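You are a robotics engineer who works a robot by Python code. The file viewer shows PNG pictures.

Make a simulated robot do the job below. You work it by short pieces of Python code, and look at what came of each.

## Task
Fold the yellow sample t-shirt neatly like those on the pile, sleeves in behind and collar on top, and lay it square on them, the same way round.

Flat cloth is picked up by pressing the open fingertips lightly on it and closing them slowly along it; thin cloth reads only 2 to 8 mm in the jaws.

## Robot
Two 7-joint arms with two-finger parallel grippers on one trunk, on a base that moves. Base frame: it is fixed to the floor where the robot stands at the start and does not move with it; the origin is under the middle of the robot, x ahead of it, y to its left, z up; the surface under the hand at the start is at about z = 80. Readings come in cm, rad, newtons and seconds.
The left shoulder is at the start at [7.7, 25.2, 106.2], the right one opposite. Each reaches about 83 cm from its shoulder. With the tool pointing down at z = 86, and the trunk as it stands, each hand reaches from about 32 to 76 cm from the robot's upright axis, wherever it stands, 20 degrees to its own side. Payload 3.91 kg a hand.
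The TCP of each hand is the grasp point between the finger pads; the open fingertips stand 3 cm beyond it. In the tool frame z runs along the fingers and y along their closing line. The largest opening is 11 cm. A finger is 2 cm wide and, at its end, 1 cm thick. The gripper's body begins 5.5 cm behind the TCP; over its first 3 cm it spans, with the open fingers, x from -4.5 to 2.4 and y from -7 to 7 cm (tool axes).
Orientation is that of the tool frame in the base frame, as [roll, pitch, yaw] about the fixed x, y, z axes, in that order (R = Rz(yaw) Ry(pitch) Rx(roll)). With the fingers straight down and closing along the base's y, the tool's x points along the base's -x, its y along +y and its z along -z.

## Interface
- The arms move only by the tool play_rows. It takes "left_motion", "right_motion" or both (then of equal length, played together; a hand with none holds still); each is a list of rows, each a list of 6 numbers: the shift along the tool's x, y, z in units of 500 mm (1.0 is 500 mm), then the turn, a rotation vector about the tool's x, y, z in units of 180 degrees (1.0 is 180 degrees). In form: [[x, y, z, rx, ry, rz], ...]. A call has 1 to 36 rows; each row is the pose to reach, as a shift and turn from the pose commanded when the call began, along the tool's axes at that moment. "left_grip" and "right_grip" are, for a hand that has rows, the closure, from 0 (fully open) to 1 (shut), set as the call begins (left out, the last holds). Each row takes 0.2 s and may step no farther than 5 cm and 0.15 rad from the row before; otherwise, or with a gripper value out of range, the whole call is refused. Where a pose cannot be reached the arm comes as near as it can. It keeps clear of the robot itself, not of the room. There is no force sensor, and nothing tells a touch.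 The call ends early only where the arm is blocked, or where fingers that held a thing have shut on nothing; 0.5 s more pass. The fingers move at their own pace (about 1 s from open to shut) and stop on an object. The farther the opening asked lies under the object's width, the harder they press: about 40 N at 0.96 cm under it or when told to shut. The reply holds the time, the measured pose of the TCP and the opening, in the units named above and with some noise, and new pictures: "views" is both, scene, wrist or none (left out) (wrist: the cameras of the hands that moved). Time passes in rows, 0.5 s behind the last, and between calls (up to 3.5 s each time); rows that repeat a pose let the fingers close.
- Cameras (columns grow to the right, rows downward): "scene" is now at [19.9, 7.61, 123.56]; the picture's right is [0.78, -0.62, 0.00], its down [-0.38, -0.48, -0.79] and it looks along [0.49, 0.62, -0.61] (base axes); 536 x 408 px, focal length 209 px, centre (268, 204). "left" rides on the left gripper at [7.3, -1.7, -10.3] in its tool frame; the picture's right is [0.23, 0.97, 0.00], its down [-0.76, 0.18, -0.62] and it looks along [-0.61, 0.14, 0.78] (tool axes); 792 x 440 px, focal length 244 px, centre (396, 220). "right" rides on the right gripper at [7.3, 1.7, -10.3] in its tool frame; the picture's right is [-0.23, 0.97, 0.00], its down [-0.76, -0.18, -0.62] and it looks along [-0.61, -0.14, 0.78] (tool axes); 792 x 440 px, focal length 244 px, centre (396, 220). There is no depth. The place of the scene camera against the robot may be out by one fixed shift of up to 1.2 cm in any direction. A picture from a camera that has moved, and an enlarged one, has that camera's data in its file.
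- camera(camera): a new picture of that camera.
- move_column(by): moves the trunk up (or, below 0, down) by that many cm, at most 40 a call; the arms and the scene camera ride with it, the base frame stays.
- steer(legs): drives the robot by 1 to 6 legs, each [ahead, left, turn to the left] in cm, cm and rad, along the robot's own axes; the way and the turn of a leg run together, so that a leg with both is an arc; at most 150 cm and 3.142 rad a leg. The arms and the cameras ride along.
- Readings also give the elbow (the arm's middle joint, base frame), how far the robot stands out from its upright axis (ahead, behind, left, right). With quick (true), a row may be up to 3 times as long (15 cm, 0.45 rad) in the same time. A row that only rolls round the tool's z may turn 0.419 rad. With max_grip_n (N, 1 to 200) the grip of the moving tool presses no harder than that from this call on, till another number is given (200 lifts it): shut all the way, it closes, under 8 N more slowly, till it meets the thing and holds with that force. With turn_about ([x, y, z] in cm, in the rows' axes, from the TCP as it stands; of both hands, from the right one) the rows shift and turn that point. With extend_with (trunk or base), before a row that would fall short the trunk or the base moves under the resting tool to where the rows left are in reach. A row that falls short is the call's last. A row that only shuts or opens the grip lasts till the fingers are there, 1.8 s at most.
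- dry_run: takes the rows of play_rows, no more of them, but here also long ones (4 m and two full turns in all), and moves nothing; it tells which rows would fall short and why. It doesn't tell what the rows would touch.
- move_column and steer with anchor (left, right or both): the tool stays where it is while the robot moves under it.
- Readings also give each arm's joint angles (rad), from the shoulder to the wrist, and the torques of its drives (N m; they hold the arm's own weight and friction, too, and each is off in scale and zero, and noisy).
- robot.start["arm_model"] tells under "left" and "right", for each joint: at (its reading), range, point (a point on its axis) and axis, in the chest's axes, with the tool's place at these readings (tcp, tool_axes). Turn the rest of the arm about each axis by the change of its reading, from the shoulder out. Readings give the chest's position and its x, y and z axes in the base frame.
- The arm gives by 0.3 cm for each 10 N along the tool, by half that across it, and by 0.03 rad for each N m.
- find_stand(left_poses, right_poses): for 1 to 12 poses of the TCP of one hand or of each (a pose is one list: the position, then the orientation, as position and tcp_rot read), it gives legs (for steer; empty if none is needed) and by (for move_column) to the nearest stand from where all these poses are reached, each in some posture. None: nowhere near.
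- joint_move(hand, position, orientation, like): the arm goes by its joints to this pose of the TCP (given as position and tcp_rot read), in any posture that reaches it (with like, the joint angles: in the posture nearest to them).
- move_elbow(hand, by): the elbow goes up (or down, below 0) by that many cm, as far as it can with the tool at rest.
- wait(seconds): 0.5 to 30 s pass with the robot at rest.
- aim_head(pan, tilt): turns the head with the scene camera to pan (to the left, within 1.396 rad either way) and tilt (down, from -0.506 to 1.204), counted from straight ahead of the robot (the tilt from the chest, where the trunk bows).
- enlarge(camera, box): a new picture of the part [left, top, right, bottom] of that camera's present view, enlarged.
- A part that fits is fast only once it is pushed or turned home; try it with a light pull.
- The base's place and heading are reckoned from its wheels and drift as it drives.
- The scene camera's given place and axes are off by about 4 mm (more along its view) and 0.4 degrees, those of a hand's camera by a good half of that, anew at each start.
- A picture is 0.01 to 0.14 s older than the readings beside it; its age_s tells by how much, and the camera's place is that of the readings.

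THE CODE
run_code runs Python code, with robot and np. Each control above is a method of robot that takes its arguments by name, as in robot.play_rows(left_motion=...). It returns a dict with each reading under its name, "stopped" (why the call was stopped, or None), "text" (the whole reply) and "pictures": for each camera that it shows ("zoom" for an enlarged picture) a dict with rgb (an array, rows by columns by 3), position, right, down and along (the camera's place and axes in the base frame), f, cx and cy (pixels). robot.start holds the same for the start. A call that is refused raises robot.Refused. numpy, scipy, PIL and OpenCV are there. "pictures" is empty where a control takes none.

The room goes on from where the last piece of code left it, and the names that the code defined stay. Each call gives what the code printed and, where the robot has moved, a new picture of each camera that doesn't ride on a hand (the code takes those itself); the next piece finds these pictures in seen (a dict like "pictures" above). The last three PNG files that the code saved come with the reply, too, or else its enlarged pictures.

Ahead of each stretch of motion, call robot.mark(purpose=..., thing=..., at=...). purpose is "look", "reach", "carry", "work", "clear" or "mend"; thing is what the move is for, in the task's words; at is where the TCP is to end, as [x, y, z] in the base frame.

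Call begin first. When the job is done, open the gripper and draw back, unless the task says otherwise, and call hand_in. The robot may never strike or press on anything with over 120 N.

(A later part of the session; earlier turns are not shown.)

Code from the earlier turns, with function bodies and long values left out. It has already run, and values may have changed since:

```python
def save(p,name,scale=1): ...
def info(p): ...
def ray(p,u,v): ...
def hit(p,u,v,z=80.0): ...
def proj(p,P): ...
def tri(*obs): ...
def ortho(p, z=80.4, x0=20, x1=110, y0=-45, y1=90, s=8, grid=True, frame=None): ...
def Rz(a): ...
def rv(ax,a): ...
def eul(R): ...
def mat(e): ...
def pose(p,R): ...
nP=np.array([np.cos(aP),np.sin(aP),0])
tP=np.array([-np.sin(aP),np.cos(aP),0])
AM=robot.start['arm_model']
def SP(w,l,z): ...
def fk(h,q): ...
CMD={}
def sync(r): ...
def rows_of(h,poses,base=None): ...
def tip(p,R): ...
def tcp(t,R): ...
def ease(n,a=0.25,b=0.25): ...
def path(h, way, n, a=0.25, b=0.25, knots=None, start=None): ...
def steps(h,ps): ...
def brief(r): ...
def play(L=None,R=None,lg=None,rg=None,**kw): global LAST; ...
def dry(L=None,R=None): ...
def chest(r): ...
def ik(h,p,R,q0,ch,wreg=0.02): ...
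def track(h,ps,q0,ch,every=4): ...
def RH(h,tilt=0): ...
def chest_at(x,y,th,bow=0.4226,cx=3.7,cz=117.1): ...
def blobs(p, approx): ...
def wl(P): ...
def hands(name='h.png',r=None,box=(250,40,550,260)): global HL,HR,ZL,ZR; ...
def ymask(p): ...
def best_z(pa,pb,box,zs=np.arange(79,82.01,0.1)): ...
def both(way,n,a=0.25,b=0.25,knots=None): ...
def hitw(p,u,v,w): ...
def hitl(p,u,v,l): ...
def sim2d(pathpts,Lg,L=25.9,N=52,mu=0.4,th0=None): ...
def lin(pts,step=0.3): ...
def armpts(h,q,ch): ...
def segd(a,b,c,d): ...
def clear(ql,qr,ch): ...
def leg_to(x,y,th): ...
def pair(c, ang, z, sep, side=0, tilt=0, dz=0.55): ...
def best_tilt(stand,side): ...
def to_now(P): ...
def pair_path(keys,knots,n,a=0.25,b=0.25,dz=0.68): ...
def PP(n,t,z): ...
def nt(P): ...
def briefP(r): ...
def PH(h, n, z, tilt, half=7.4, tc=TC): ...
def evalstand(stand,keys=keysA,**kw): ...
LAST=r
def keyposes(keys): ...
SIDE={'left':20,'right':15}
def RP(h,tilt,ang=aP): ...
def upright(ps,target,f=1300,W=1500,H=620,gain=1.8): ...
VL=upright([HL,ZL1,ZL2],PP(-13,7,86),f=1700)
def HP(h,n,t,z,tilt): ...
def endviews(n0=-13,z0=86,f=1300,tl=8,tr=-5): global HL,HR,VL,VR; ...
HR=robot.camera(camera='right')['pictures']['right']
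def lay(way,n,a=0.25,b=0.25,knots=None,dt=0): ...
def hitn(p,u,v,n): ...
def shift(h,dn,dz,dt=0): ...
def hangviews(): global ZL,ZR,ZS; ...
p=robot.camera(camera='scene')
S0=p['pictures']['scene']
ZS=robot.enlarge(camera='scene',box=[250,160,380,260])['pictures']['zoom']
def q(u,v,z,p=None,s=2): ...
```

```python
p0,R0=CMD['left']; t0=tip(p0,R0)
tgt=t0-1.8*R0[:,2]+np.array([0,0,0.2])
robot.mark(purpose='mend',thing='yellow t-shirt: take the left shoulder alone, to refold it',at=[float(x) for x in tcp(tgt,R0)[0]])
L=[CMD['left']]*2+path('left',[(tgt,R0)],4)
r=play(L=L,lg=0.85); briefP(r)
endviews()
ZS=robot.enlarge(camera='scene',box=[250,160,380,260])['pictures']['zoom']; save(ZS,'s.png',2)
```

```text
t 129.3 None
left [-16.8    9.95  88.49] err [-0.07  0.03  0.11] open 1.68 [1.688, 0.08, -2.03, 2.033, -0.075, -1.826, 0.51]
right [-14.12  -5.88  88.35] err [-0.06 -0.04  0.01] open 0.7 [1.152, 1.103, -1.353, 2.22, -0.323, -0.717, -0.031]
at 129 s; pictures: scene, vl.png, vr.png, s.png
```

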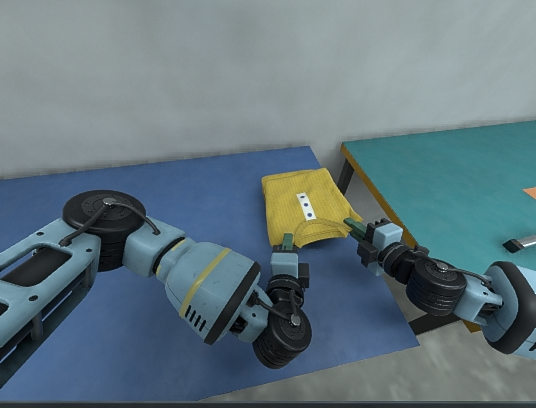

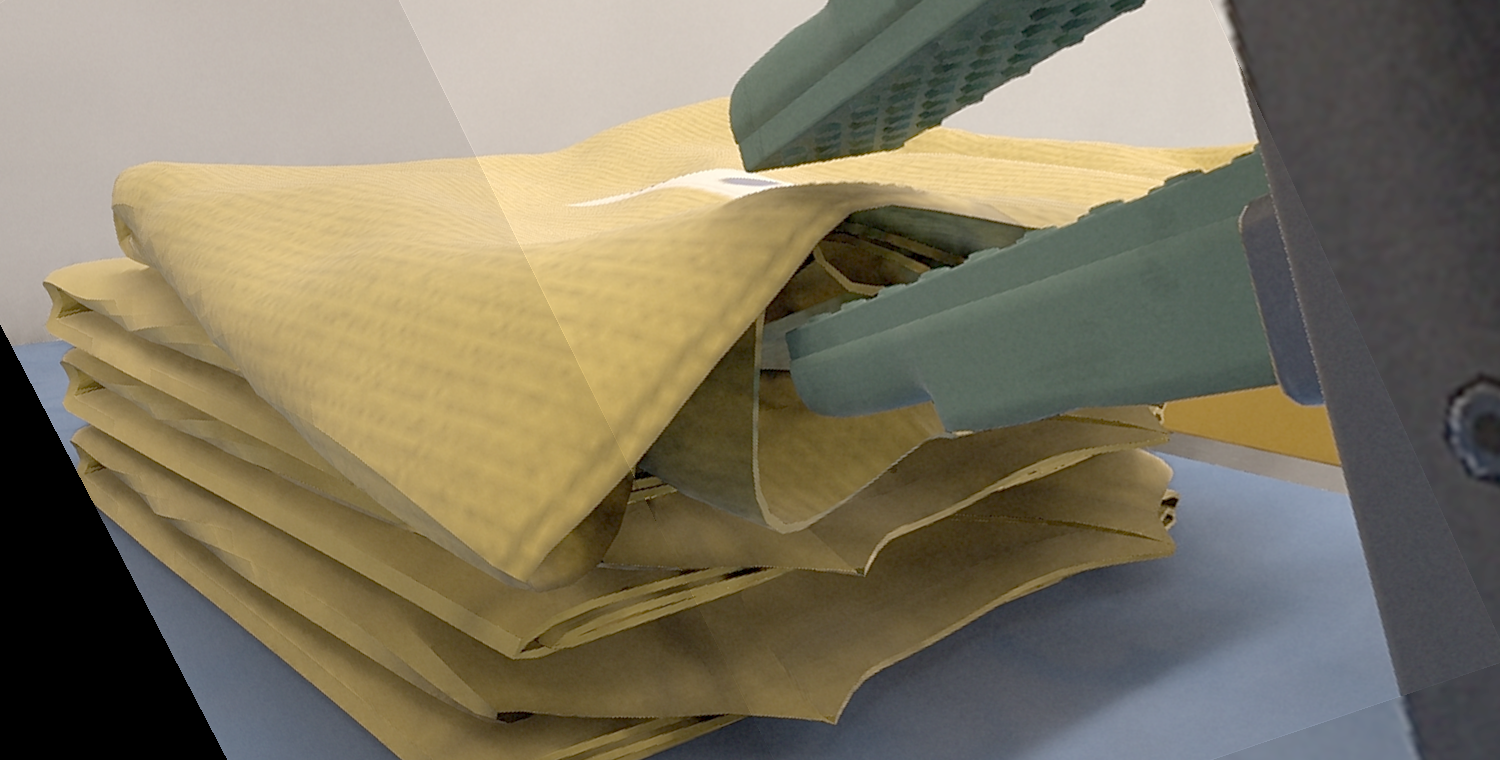

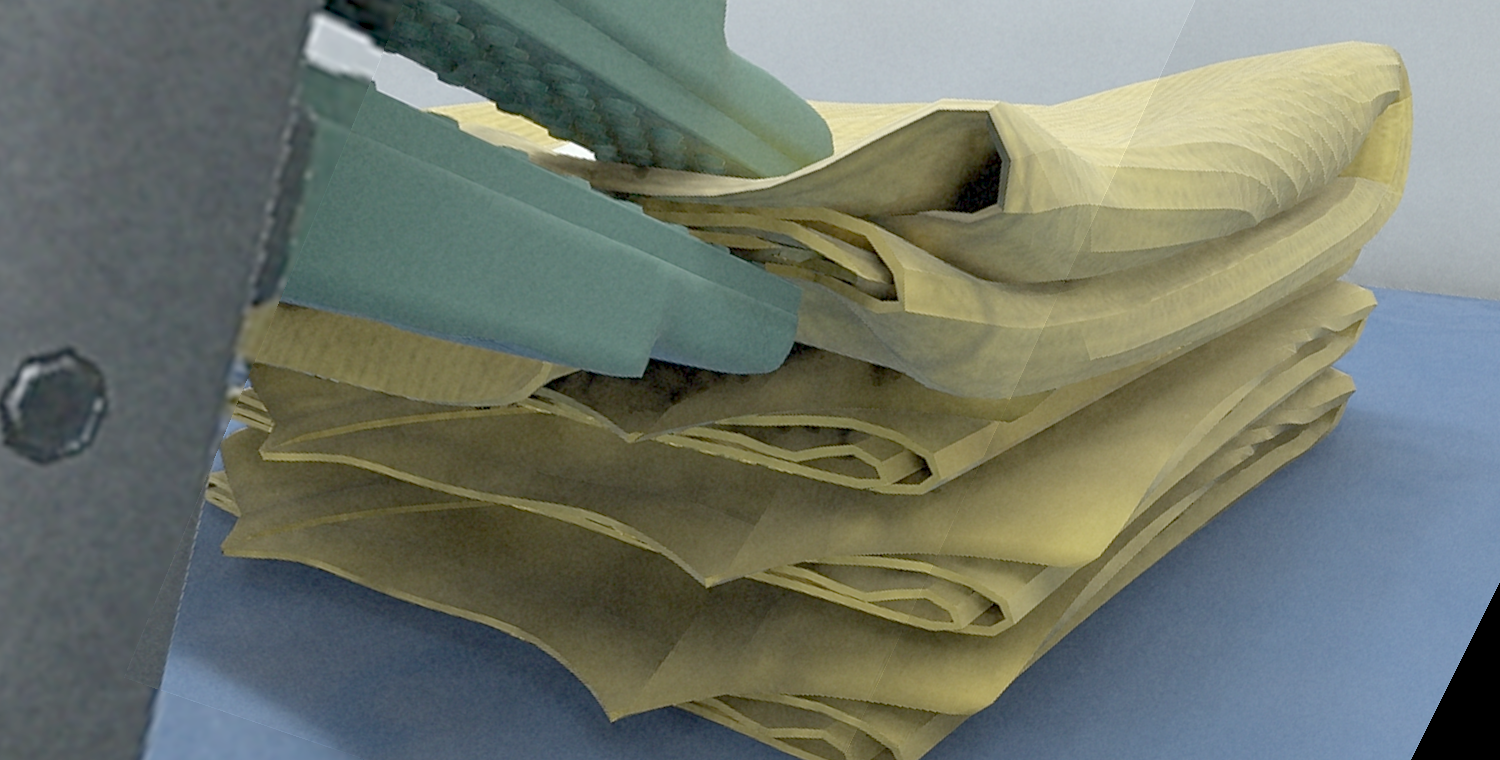

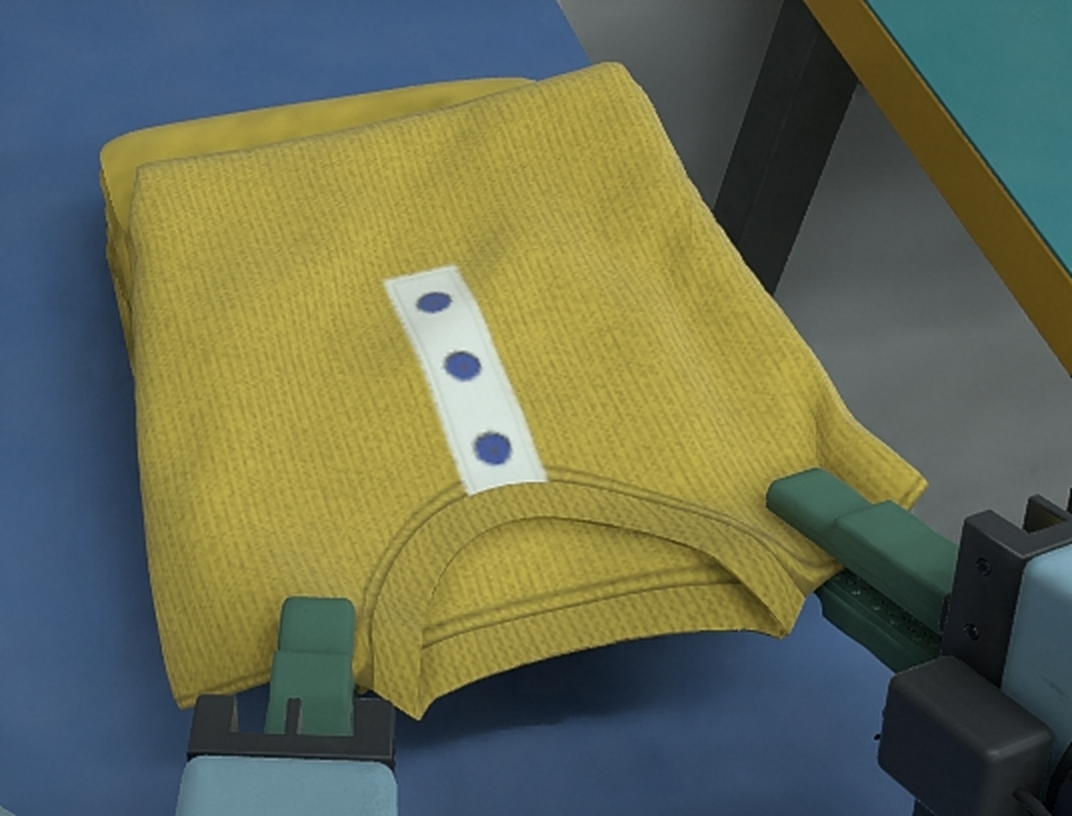

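```python
print(nt(VL['position']))
for nm,(u,v) in dict(hem_top=(760,320),hem_mid=(757,440),hem_bot=(785,530),hem_r=(920,447),inner1=(815,255),inner2=(845,288)).items():
    print(nm,[nt(hitn(VL,u,v,n)) for n in (-16.8,-16.2,-15.6)])
for nm,(u,v) in dict(corner=(530,582),e1=(640,445),e2=(700,365),e3=(760,292),e4=(810,240),e5=(850,207),e6=(1000,225)).items():
    print(nm,[nt(hitn(VL,u,v,n)) for n in (-18.4,-17.8,-17.2,-16.6)])
p0,R0=CMD['left']; t0=tip(p0,R0)
for sx in (1,-1):
    for sy in (1,-1):
        P=t0+sx*0.9*R0[:,0]+sy*0.84*R0[:,1]; print(sx,sy,nt(P),np.round(proj(VL,P)))
for z in (89.5,):
    print('ctipL',q(419,719,z),'edge',q(268,676,z),q(362,687,z),'cornerL',q(180,708,z-2))
```

```text
[-26.68  21.42  90.36]
hem_top [array([-86.75,  60.64,  87.86]), array([-86.33,  59.9 ,  87.7 ]), array([-85.92,  59.16,  87.55])]
hem_mid [array([-86.73,  60.68,  86.51]), array([-86.32,  59.94,  86.28]), array([-85.91,  59.2 ,  86.04])]
hem_bot [array([-86.86,  60.24,  85.35]), array([-86.46,  59.47,  85.04]), array([-86.05,  58.71,  84.74])]
hem_r [array([-87.54,  57.86,  85.85]), array([-87.18,  56.96,  85.58]), array([-86.81,  56.05,  85.3 ])]
inner1 [array([-86.99,  59.8 ,  88.49]), array([-86.59,  59.  ,  88.38]), array([-86.19,  58.21,  88.26])]
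inner2 [array([-87.13,  59.3 ,  88.06]), array([-86.74,  58.47,  87.92]), array([-86.35,  57.66,  87.78])]
corner [array([-87.13,  65.12,  86.45]), array([-86.66,  64.57,  86.16]), array([-86.2 ,  64.01,  85.88]), array([-85.73,  63.45,  85.6 ])]
e1 [array([-87.45,  63.99,  87.36]), array([-87.01,  63.36,  87.15]), array([-86.57,  62.72,  86.93]), array([-86.13,  62.07,  86.71])]
e2 [array([-87.64,  63.32,  87.95]), array([-87.21,  62.64,  87.78]), array([-86.79,  61.95,  87.61]), array([-86.36,  61.26,  87.43])]
e3 [array([-87.85,  62.61,  88.52]), array([-87.43,  61.87,  88.39]), array([-87.02,  61.13,  88.25]), array([-86.61,  60.39,  88.12])]
e4 [array([-88.03,  61.97,  88.94]), array([-87.63,  61.19,  88.84]), array([-87.23,  60.4 ,  88.73]), array([-86.83,  59.62,  88.63])]
e5 [array([-88.18,  61.44,  89.21]), array([-87.79,  60.62,  89.13]), array([-87.41,  59.79,  89.04]), array([-87.02,  58.96,  88.96])]
e6 [array([-88.87,  59.03,  88.85]), array([-88.53,  58.04,  88.74]), array([-88.19,  57.04,  88.64]), array([-87.86,  56.04,  88.53])]
1 1 [-16.16  10.76  89.06] [771. 200.]
1 -1 [-16.74  10.76  87.48] [807. 343.]
-1 1 [-16.74   9.07  89.27] [905. 177.]
-1 -1 [-17.32   9.07  87.69] [939. 313.]
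ctipL [-19.58   7.5   89.5 ] edge [-17.28  11.3   89.5 ] [-18.23   8.76  89.5 ] cornerL [-16.62  13.73  87.5 ]
at 129 s; pictures: none, as the robot has not moved
```

```python
for nm,(u,v) in dict(hem_top=(760,320),hem_mid=(757,440),hem_bot=(785,530),hem_r=(920,447),inner1=(815,255),inner2=(845,288)).items():
    print(nm,[hitn(VL,u,v,n) for n in (-16.8,-16.2,-15.6)])
for nm,(u,v) in dict(corner=(530,582),e1=(640,445),e2=(700,365),e3=(760,292),e4=(810,240),e5=(850,207),e6=(1000,225)).items():
    print(nm,[hitn(VL,u,v,n) for n in (-18.4,-17.8,-17.2,-16.6)])
```

```text
hem_top [array([-16.8 ,  11.58,  87.86]), array([-16.2 ,  10.98,  87.7 ]), array([-15.6 ,  10.38,  87.55])]
hem_mid [array([-16.8 ,  11.62,  86.51]), array([-16.2 ,  11.02,  86.28]), array([-15.6 ,  10.43,  86.04])]
hem_bot [array([-16.8 ,  11.16,  85.35]), array([-16.2 ,  10.54,  85.04]), array([-15.6 ,   9.92,  84.74])]
hem_r [array([-16.8 ,   8.69,  85.85]), array([-16.2 ,   7.92,  85.58]), array([-15.6 ,   7.15,  85.3 ])]
inner1 [array([-16.8 ,  10.71,  88.49]), array([-16.2 ,  10.05,  88.38]), array([-15.6 ,   9.4 ,  88.26])]
inner2 [array([-16.8 ,  10.19,  88.06]), array([-16.2 ,   9.5 ,  87.92]), array([-15.6 ,   8.82,  87.78])]
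corner [array([-18.4 ,  15.78,  86.45]), array([-17.8 ,  15.38,  86.16]), array([-17.2 ,  14.97,  85.88]), array([-16.6 ,  14.56,  85.6 ])]
e1 [array([-18.4 ,  14.61,  87.36]), array([-17.8 ,  14.12,  87.15]), array([-17.2 ,  13.63,  86.93]), array([-16.6 ,  13.13,  86.71])]
e2 [array([-18.4 ,  13.91,  87.95]), array([-17.8 ,  13.37,  87.78]), array([-17.2 ,  12.83,  87.61]), array([-16.6 ,  12.28,  87.43])]
e3 [array([-18.4 ,  13.17,  88.52]), array([-17.8 ,  12.57,  88.39]), array([-17.2 ,  11.98,  88.25]), array([-16.6 ,  11.38,  88.12])]
e4 [array([-18.4 ,  12.51,  88.94]), array([-17.8 ,  11.87,  88.84]), array([-17.2 ,  11.22,  88.73]), array([-16.6 ,  10.58,  88.63])]
e5 [array([-18.4 ,  11.95,  89.21]), array([-17.8 ,  11.27,  89.13]), array([-17.2 ,  10.58,  89.04]), array([-16.6 ,   9.89,  88.96])]
e6 [array([-18.4 ,   9.45,  88.85]), array([-17.8 ,   8.59,  88.74]), array([-17.2 ,   7.72,  88.64]), array([-16.6 ,   6.85,  88.53])]
at 129 s; pictures: none, as the robot has not moved
```

```python
VL0=VL; 
p0,R0=CMD['left']; t0=tip(p0,R0)
tgt=t0+1.4*R0[:,0]+np.array([0,0,0.1])
r=play(L=[CMD['left']]+path('left',[(tgt,R0)],4),lg=0.76); briefP(r)
endviews()
ZS=robot.enlarge(camera='scene',box=[250,160,380,260])['pictures']['zoom']; save(ZS,'s.png',2)
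p0,R0=CMD['left']; t0=tip(p0,R0)
for sx in (1,-1):
    for sy in (1,-1):
        P=t0+sx*0.9*R0[:,0]+sy*r['left_opening']/2*R0[:,1]; print(sx,sy,nt(P),np.round(proj(VL,P)))
save(VL,'vl.png')
```

```text
t 130.9 None
left [-16.39  11.29  88.41] err [-0.12  0.04  0.09] open 2.69 [1.693, 0.12, -2.04, 2.066, -0.091, -1.82, 0.513]
right [-14.12  -5.88  88.35] err [-0.06 -0.04  0.01] open 0.7 [1.152, 1.103, -1.353, 2.22, -0.325, -0.717, -0.031]
1 1 [-15.54  12.08  89.47] [678. 172.]
1 -1 [-16.46  12.08  86.95] [737. 398.]
-1 1 [-16.12  10.39  89.68] [810. 150.]
-1 -1 [-17.04  10.39  87.16] [867. 365.]
at 131 s; pictures: scene, vr.png, s.png, vl.png
```

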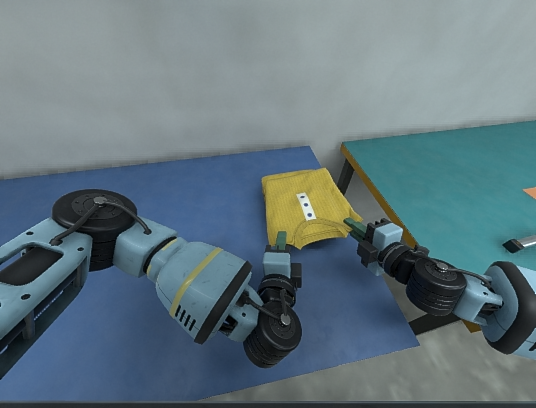

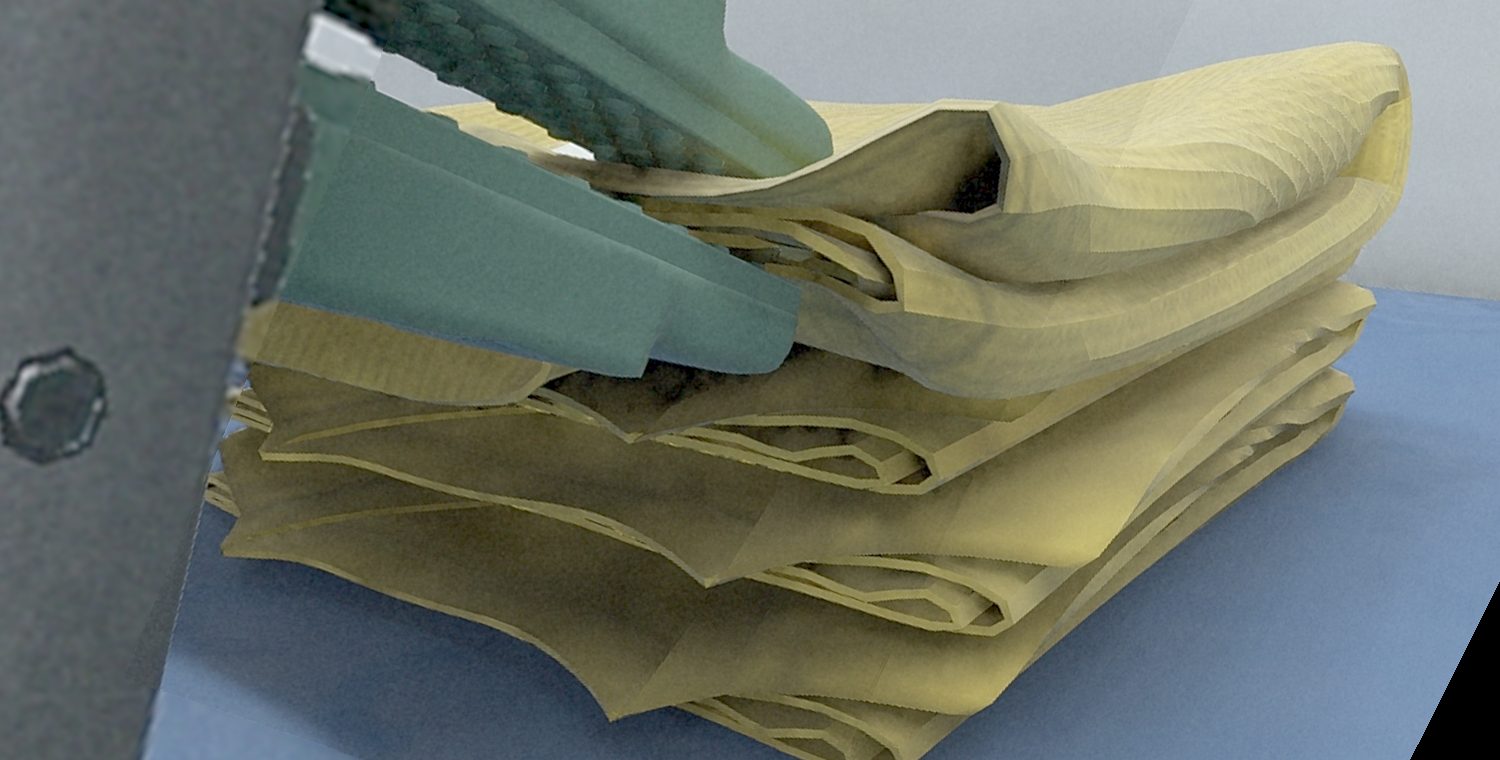

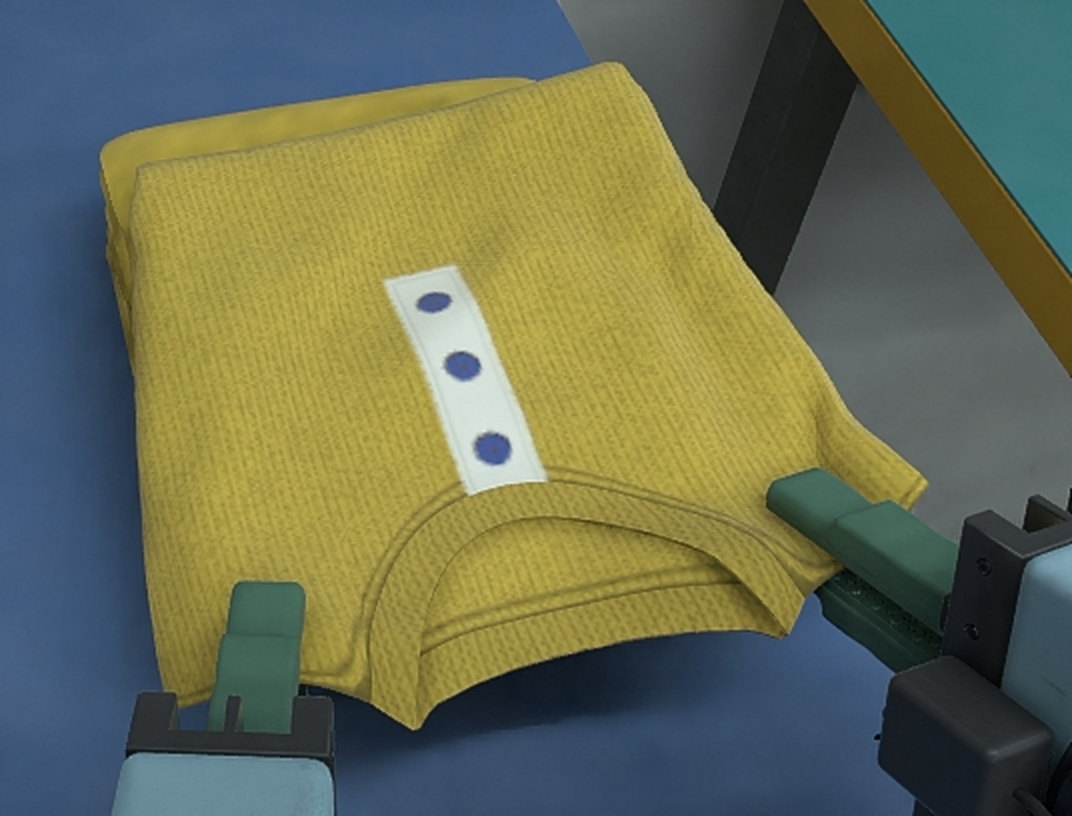

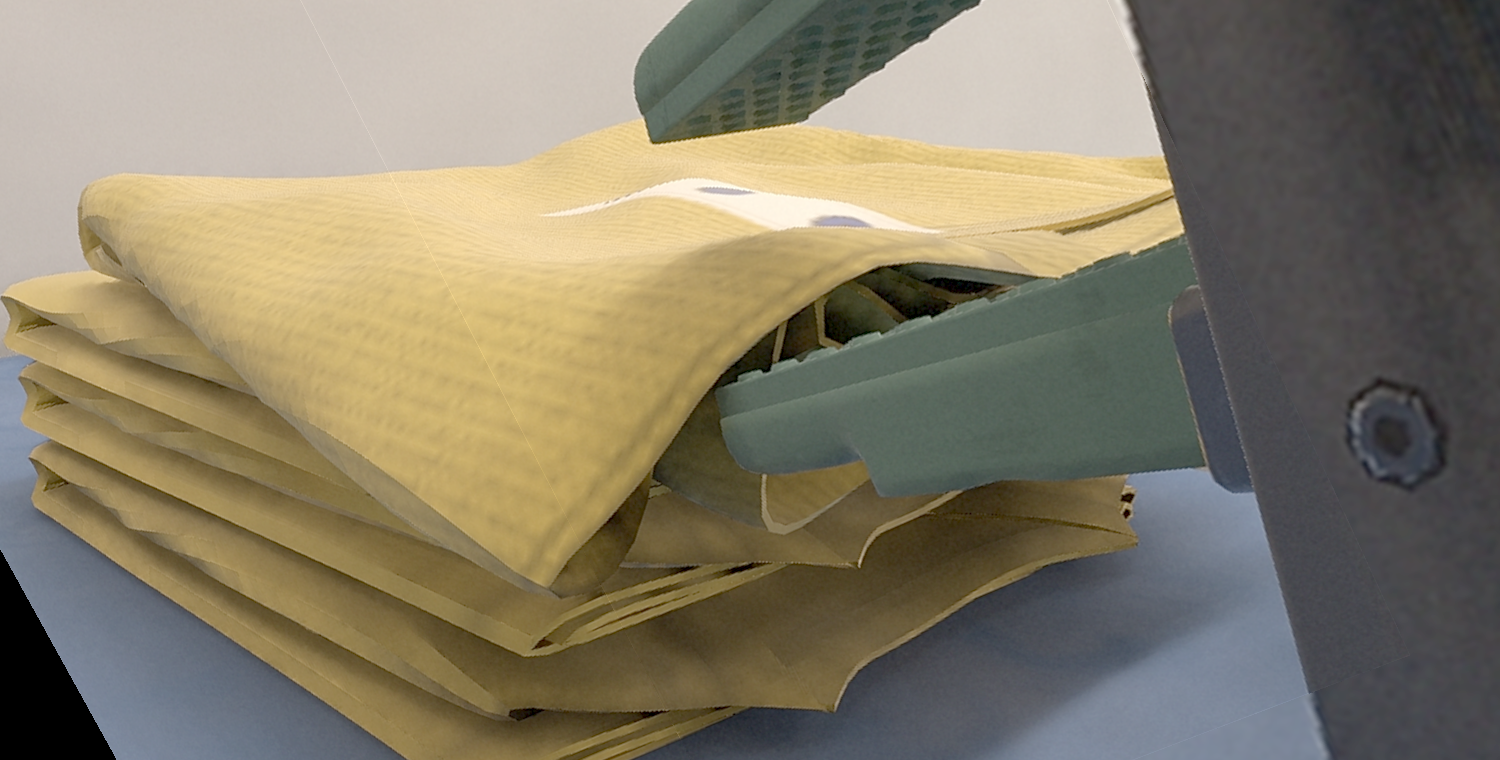

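```python
p0,R0=CMD['left']; t0=tip(p0,R0)
tgt=t0+0.6*R0[:,2]+np.array([0,0,0.55])
L=path('left',[(tgt,R0)],3)
r=play(L=L+[L[-1]]*2,lg=1.0); briefP(r)
endviews()
ZS=robot.enlarge(camera='scene',box=[250,160,380,260])['pictures']['zoom']; save(ZS,'s.png',2)
save(VL,'vl.png')
```

```text
t 132.3 None
left [-15.81  11.05  88.69] err [-0.05  0.02  0.01] open 0.2 [1.716, 0.119, -2.039, 2.061, -0.07, -1.806, 0.518]
right [-14.12  -5.88  88.36] err [-0.06 -0.04  0.02] open 0.7 [1.155, 1.103, -1.351, 2.224, -0.321, -0.719, -0.033]
at 133 s; pictures: scene, vr.png, s.png, vl.png
```

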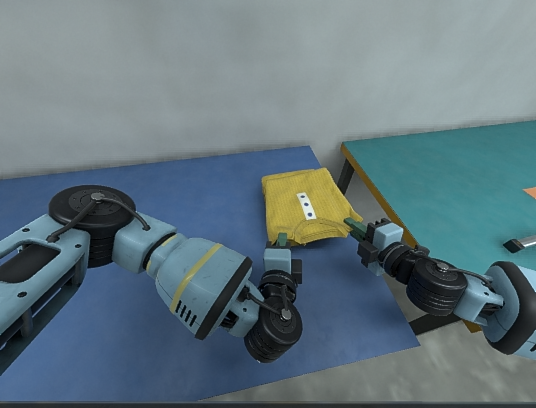

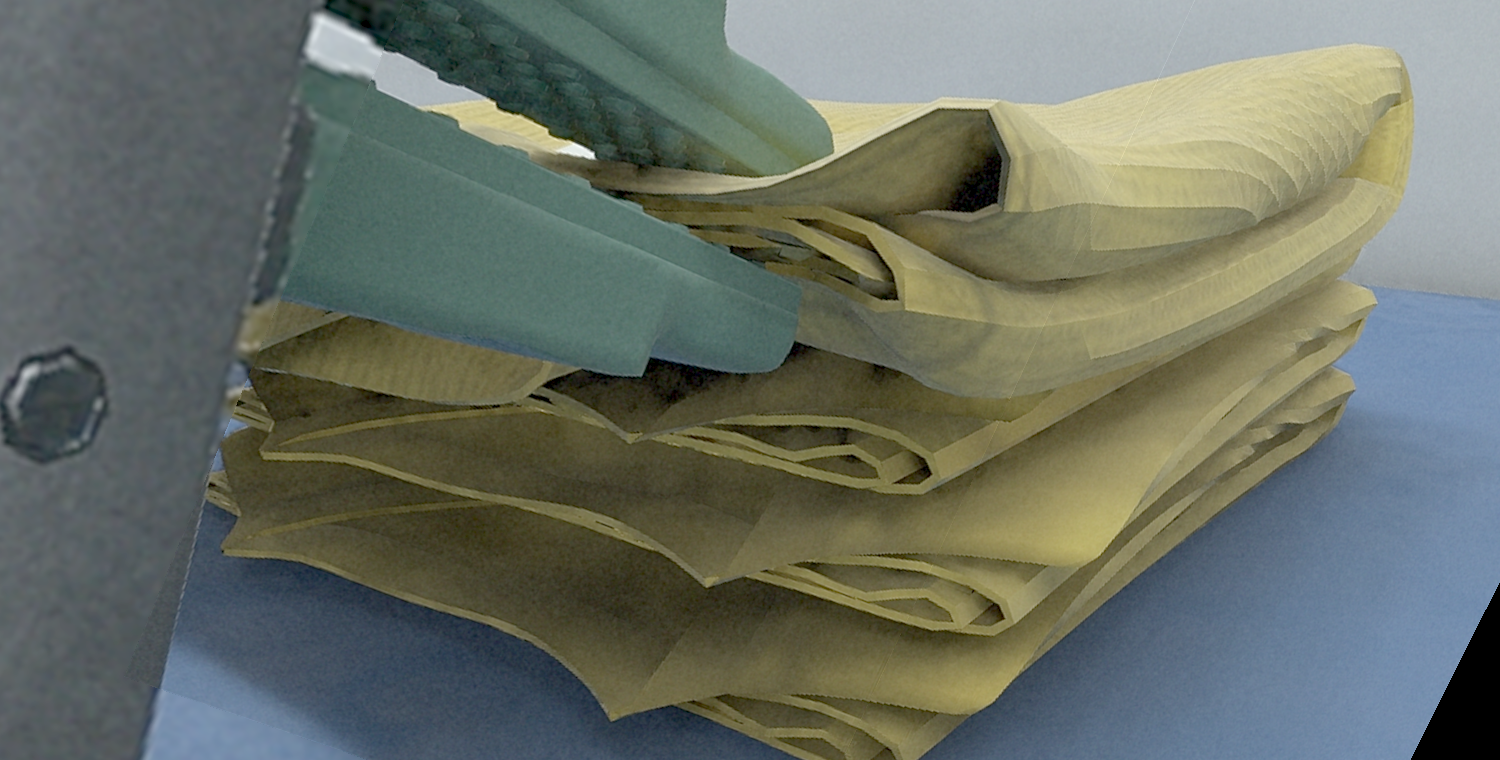

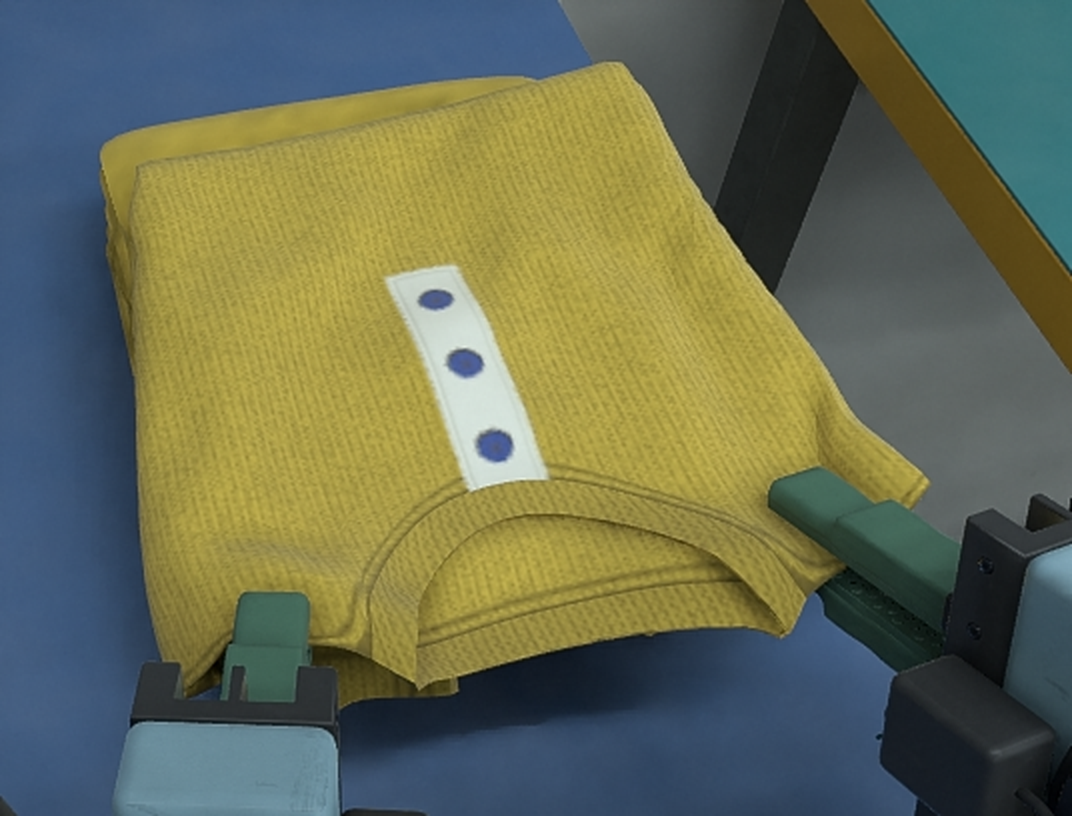

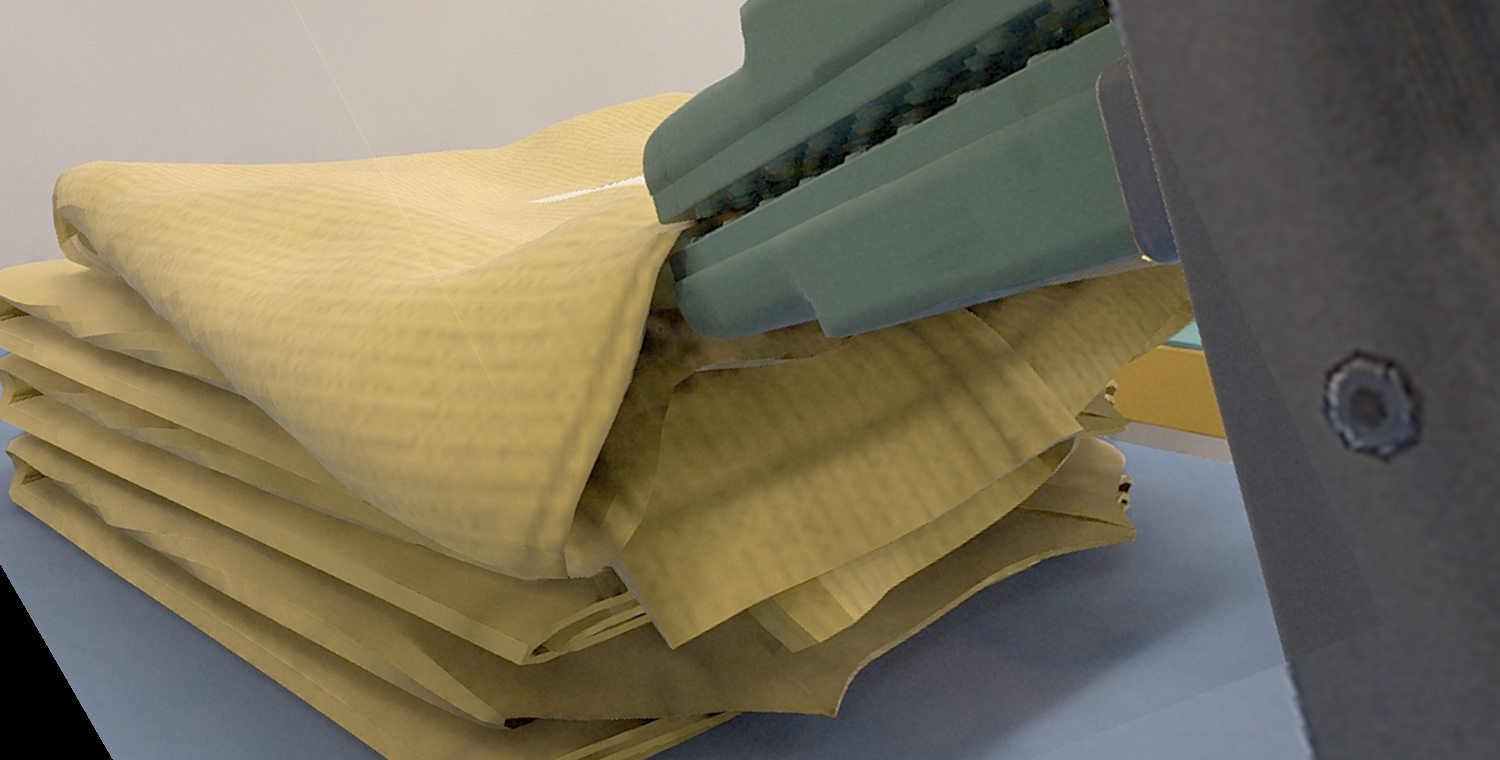

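```python
def ORI(h,az,dip,roll=0):
    az,dip,roll=np.radians([az,dip,roll])
    z=np.array([np.cos(dip)*np.cos(az),np.cos(dip)*np.sin(az),-np.sin(dip)]); s=1 if h=='left' else -1
    x0=s*np.array([-np.sin(az),np.cos(az),0]); y0=np.cross(z,x0)
    x=np.cos(roll)*x0+s*np.sin(roll)*y0
    return np.column_stack([x,np.cross(z,x),z])
def adr(h,R):
    z=R[:,2]; az=np.degrees(np.arctan2(z[1],z[0])); dip=np.degrees(np.arcsin(-z[2])); R0=ORI(h,az,dip); s=1 if h=='left' else -1
    return np.round([az,dip,np.degrees(np.arctan2(s*R[:,0]@R0[:,1],R[:,0]@R0[:,0]))],1)
for h in ('left','right'): print(h,adr(h,CMD[h][1]), AM[h]['range'])
for nm,(u,v) in dict(corner=(673,648),flapend=(1080,432),fold_top=(612,568),under=(820,645)).items():
    print(nm,[hitn(VL,u,v,n) for n in (-16.4,-15.8,-15.2,-14.6)])
print('scene flap end',[q(458,692,z) for z in (85,86,87)])
ch=chest(LAST); print(ch[0],ch[1].round(2))
Rr=CMD['right'][1]; tr=tip(*CMD['right'])
Rw=path('right',[(tr-5.5*Rr[:,2]+np.array([0,0,-1.5]),Rr),(PP(-21,1,88.5),ORI('right',32,21,-2)),(PP(-20.5,8,87.3),ORI('right',36,22,0))],16,knots=[0,0.35,0.68,1])
Lw=path('left',[(PP(-12.5,13,95),ORI('left',-20,27,0)),(PP(-4,16.5,100.5),ORI('left',-50,38,15))],12)
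Lw=[CMD['left']]*4+Lw
ql=track('left',Lw,LAST['left_joint angles'],ch); qr=track('right',Rw,LAST['right_joint angles'],ch); print(clear(ql,qr,ch),steps('left',Lw),steps('right',Rw))
dry(Lw,Rw)
```

```text
left [-5.2 18.7 -7.1] [[-1.15192, 2.96706], [-0.40143, 2.56563], [-2.56563, 2.56563], [0.03491, 2.51327], [-2.86234, 2.86234], [-2.00713, 2.00713], [-3.00197, 3.00197]]
right [26.6 19.7 -3.6] [[-1.15192, 2.96706], [-0.40143, 2.56563], [-2.56563, 2.56563], [0.03491, 2.51327], [-2.86234, 2.86234], [-2.00713, 2.00713], [-3.00197, 3.00197]]
corner [array([-16.4 ,  13.18,  84.46]), array([-15.8 ,  12.57,  84.06]), array([-15.2 ,  11.97,  83.66]), array([-14.6 ,  11.36,  83.26])]
flapend [array([-16.4 ,   3.8 ,  84.91]), array([-15.8 ,   2.59,  84.55]), array([-15.2 ,   1.37,  84.18]), array([-14.6 ,   0.16,  83.81])]
fold_top [array([-16.4 ,  14.05,  85.65]), array([-15.8 ,  13.5 ,  85.32]), array([-15.2 ,  12.95,  85.  ]), array([-14.6 ,  12.4 ,  84.68])]
under [array([-16.4 ,  10.56,  83.57]), array([-15.8 ,   9.79,  83.12]), array([-15.2 ,   9.01,  82.66]), array([-14.6 ,   8.24,  82.21])]
scene flap end [array([-16.65,   4.67,  85.  ]), array([-17.17,   5.  ,  86.  ]), array([-17.7 ,   5.33,  87.  ])]
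[ 22.72 -15.53 117.05] [[ 0.91 -0.05  0.41]
 [ 0.05  1.    0.02]
 [-0.41 -0.    0.91]]
0 [ 1.71  0.12 -2.04  2.06 -0.07 -1.81  0.52] 0.0 0.0 [ 55.  13. 106.]
4 [ 1.73  0.13 -2.03  2.08 -0.05 -1.79  0.51] 0.0 0.0 [ 55.  13. 106.]
8 [ 2.    0.38 -1.98  2.25  0.17 -1.38  0.27] 0.0 0.0 [ 55.  21. 115.]
12 [ 2.36  0.6  -2.15  2.14  0.46 -0.62 -0.19] 0.0 0.0 [ 50.  28. 125.]
15 [ 2.61  0.5  -2.44  1.95  0.58 -0.13 -0.36] 0.0 0.0 [ 48.  25. 132.]
0 [ 1.15  1.12 -1.35  2.23 -0.33 -0.71 -0.02] 0.0 0.0 [ 39. -69. 104.]
4 [ 1.07  1.22 -1.34  2.32 -0.43 -0.71  0.05] 0.0 0.0 [ 37. -70. 105.]
8 [ 1.05  1.16 -1.4   2.42 -0.43 -0.82 -0.06] 0.0 0.0 [ 37. -69. 104.]
12 [ 1.09  0.96 -1.47  2.42 -0.38 -0.94 -0.23] 0.0 0.0 [ 41. -65.  99.]
15 [ 1.1   0.87 -1.49  2.39 -0.36 -0.97 -0.27] 0.0 0.0 [ 42. -63.  98.]
38.0 (np.float64(2.15), 0.131) (np.float64(2.22), 0.033)
every row is in reach
at 133 s; pictures: scene
```

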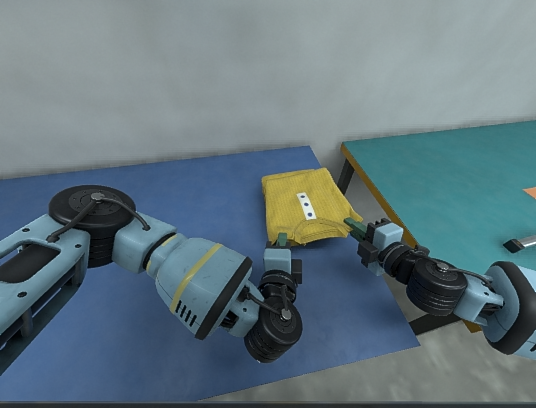

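```python
Rr=CMD['right'][1]; tr=tip(*CMD['right'])
Rw=[CMD['right']]+path('right',[(tr-5.8*Rr[:,2]+np.array([0,0,-1.7]),Rr),(PP(-22.3,0,88.5),ORI('right',30,21,-2)),(PP(-21.5,8,87.5),ORI('right',34,22,0))],17,knots=[0,0.36,0.66,1])
Lw=[CMD['left']]*5+path('left',[(PP(-13,12.5,95),ORI('left',-17,26,-2)),(PP(-5,15.5,100.5),ORI('left',-40,35,8))],13)
print(steps('left',Lw),steps('right',Rw))
robot.mark(purpose='mend',thing='yellow t-shirt: lift the left shoulder, reach for the hem corner',at=[float(x) for x in Rw[-1][0]])
r=play(Lw,Rw,rg=0.74); briefP(r)
hands(box=(250,0,550,220))
ZS=robot.enlarge(camera='scene',box=[220,130,380,260])['pictures']['zoom']; save(ZS,'s.png',2)
```

```text
(np.float64(1.88), 0.089) (np.float64(2.08), 0.024)
t 136.9 None
left [ -5.03  15.4  100.65] err [ 0.   -0.09  0.14] open 0.2 [2.377, 0.616, -2.135, 2.059, 0.616, -0.522, -0.323]
right [-21.58   7.99  87.48] err [-0.08 -0.02 -0.03] open 2.91 [1.066, 0.864, -1.499, 2.416, -0.417, -1.04, -0.257]
at 138 s; pictures: scene, h.png, s.png
```

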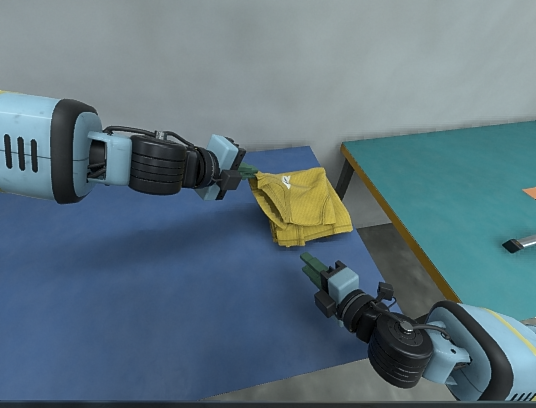

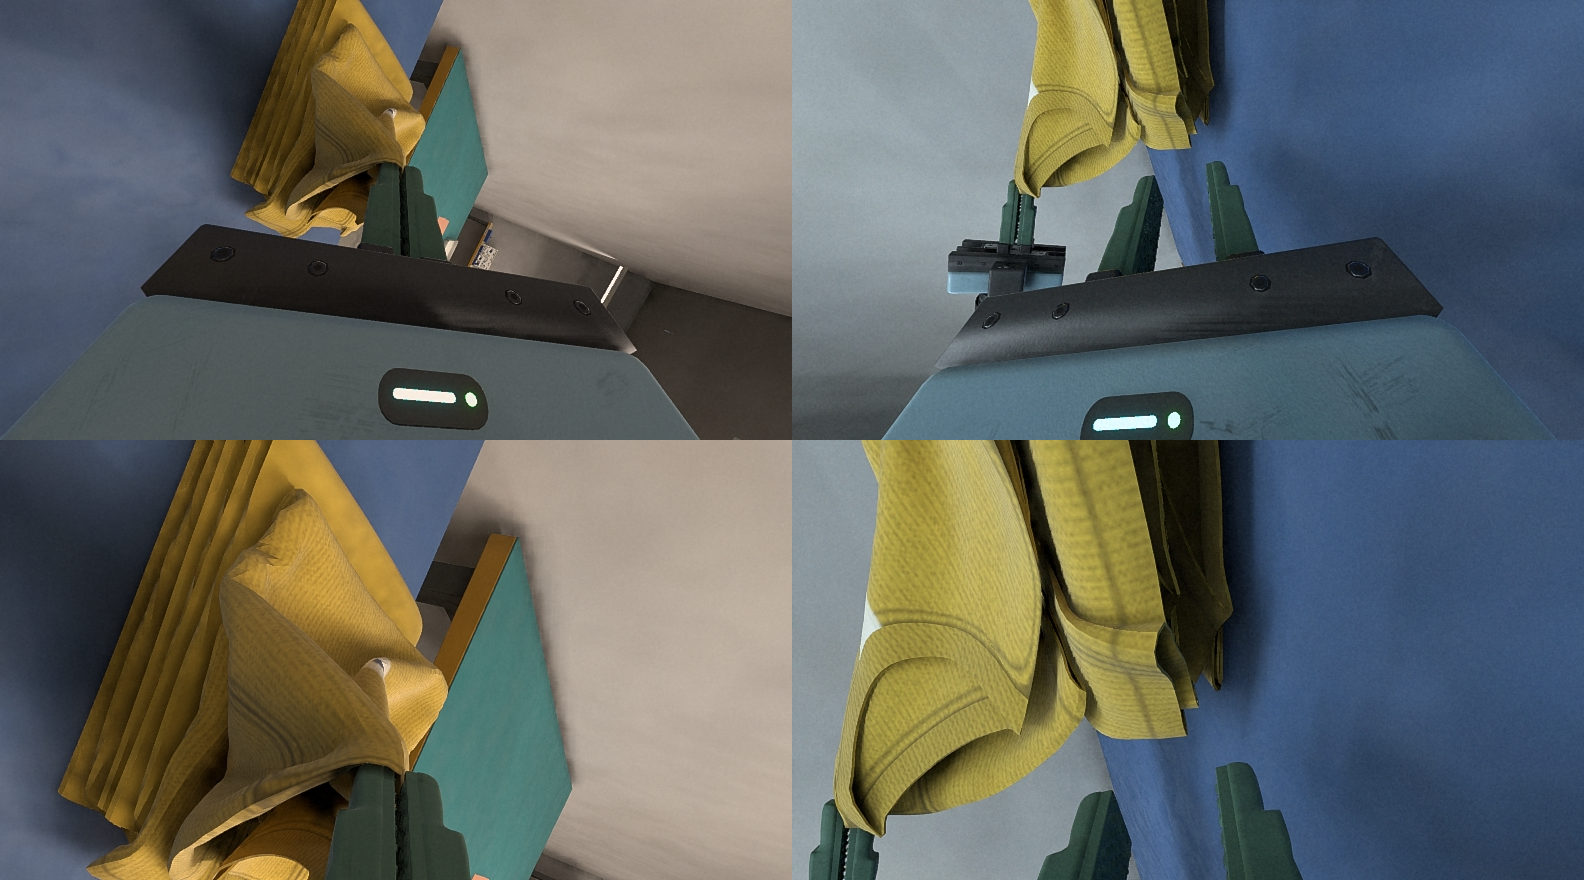

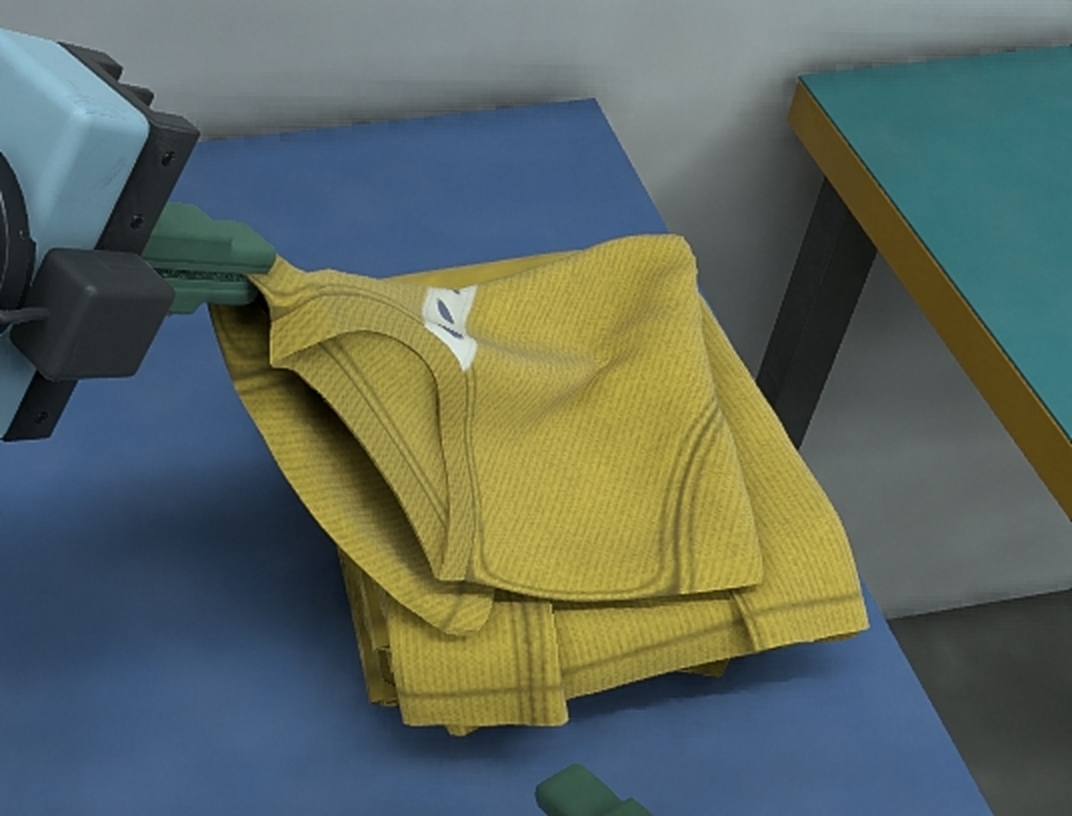

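```python
b=robot.enlarge(camera='right',box=[290,50,470,190])['pictures']['zoom']
a=robot.enlarge(camera='left',box=[220,150,380,250])['pictures']['zoom']
VR=upright([HR,b],PP(-14,9,85.5),f=2000,H=760); VL=upright([HL,a],PP(-14,9,85.5),f=2400,H=760)
save(VL,'vl.png'); save(VR,'vr.png')
ZS=robot.enlarge(camera='scene',box=[255,205,335,265])['pictures']['zoom']; save(ZS,'s.png',2)
print(nt(HL['position']),nt(HR['position']))
```

```text
[ -5.06  29.02 107.69] [-31.71  -2.76  90.75]
at 143 s; pictures: vl.png, vr.png, s.png
```

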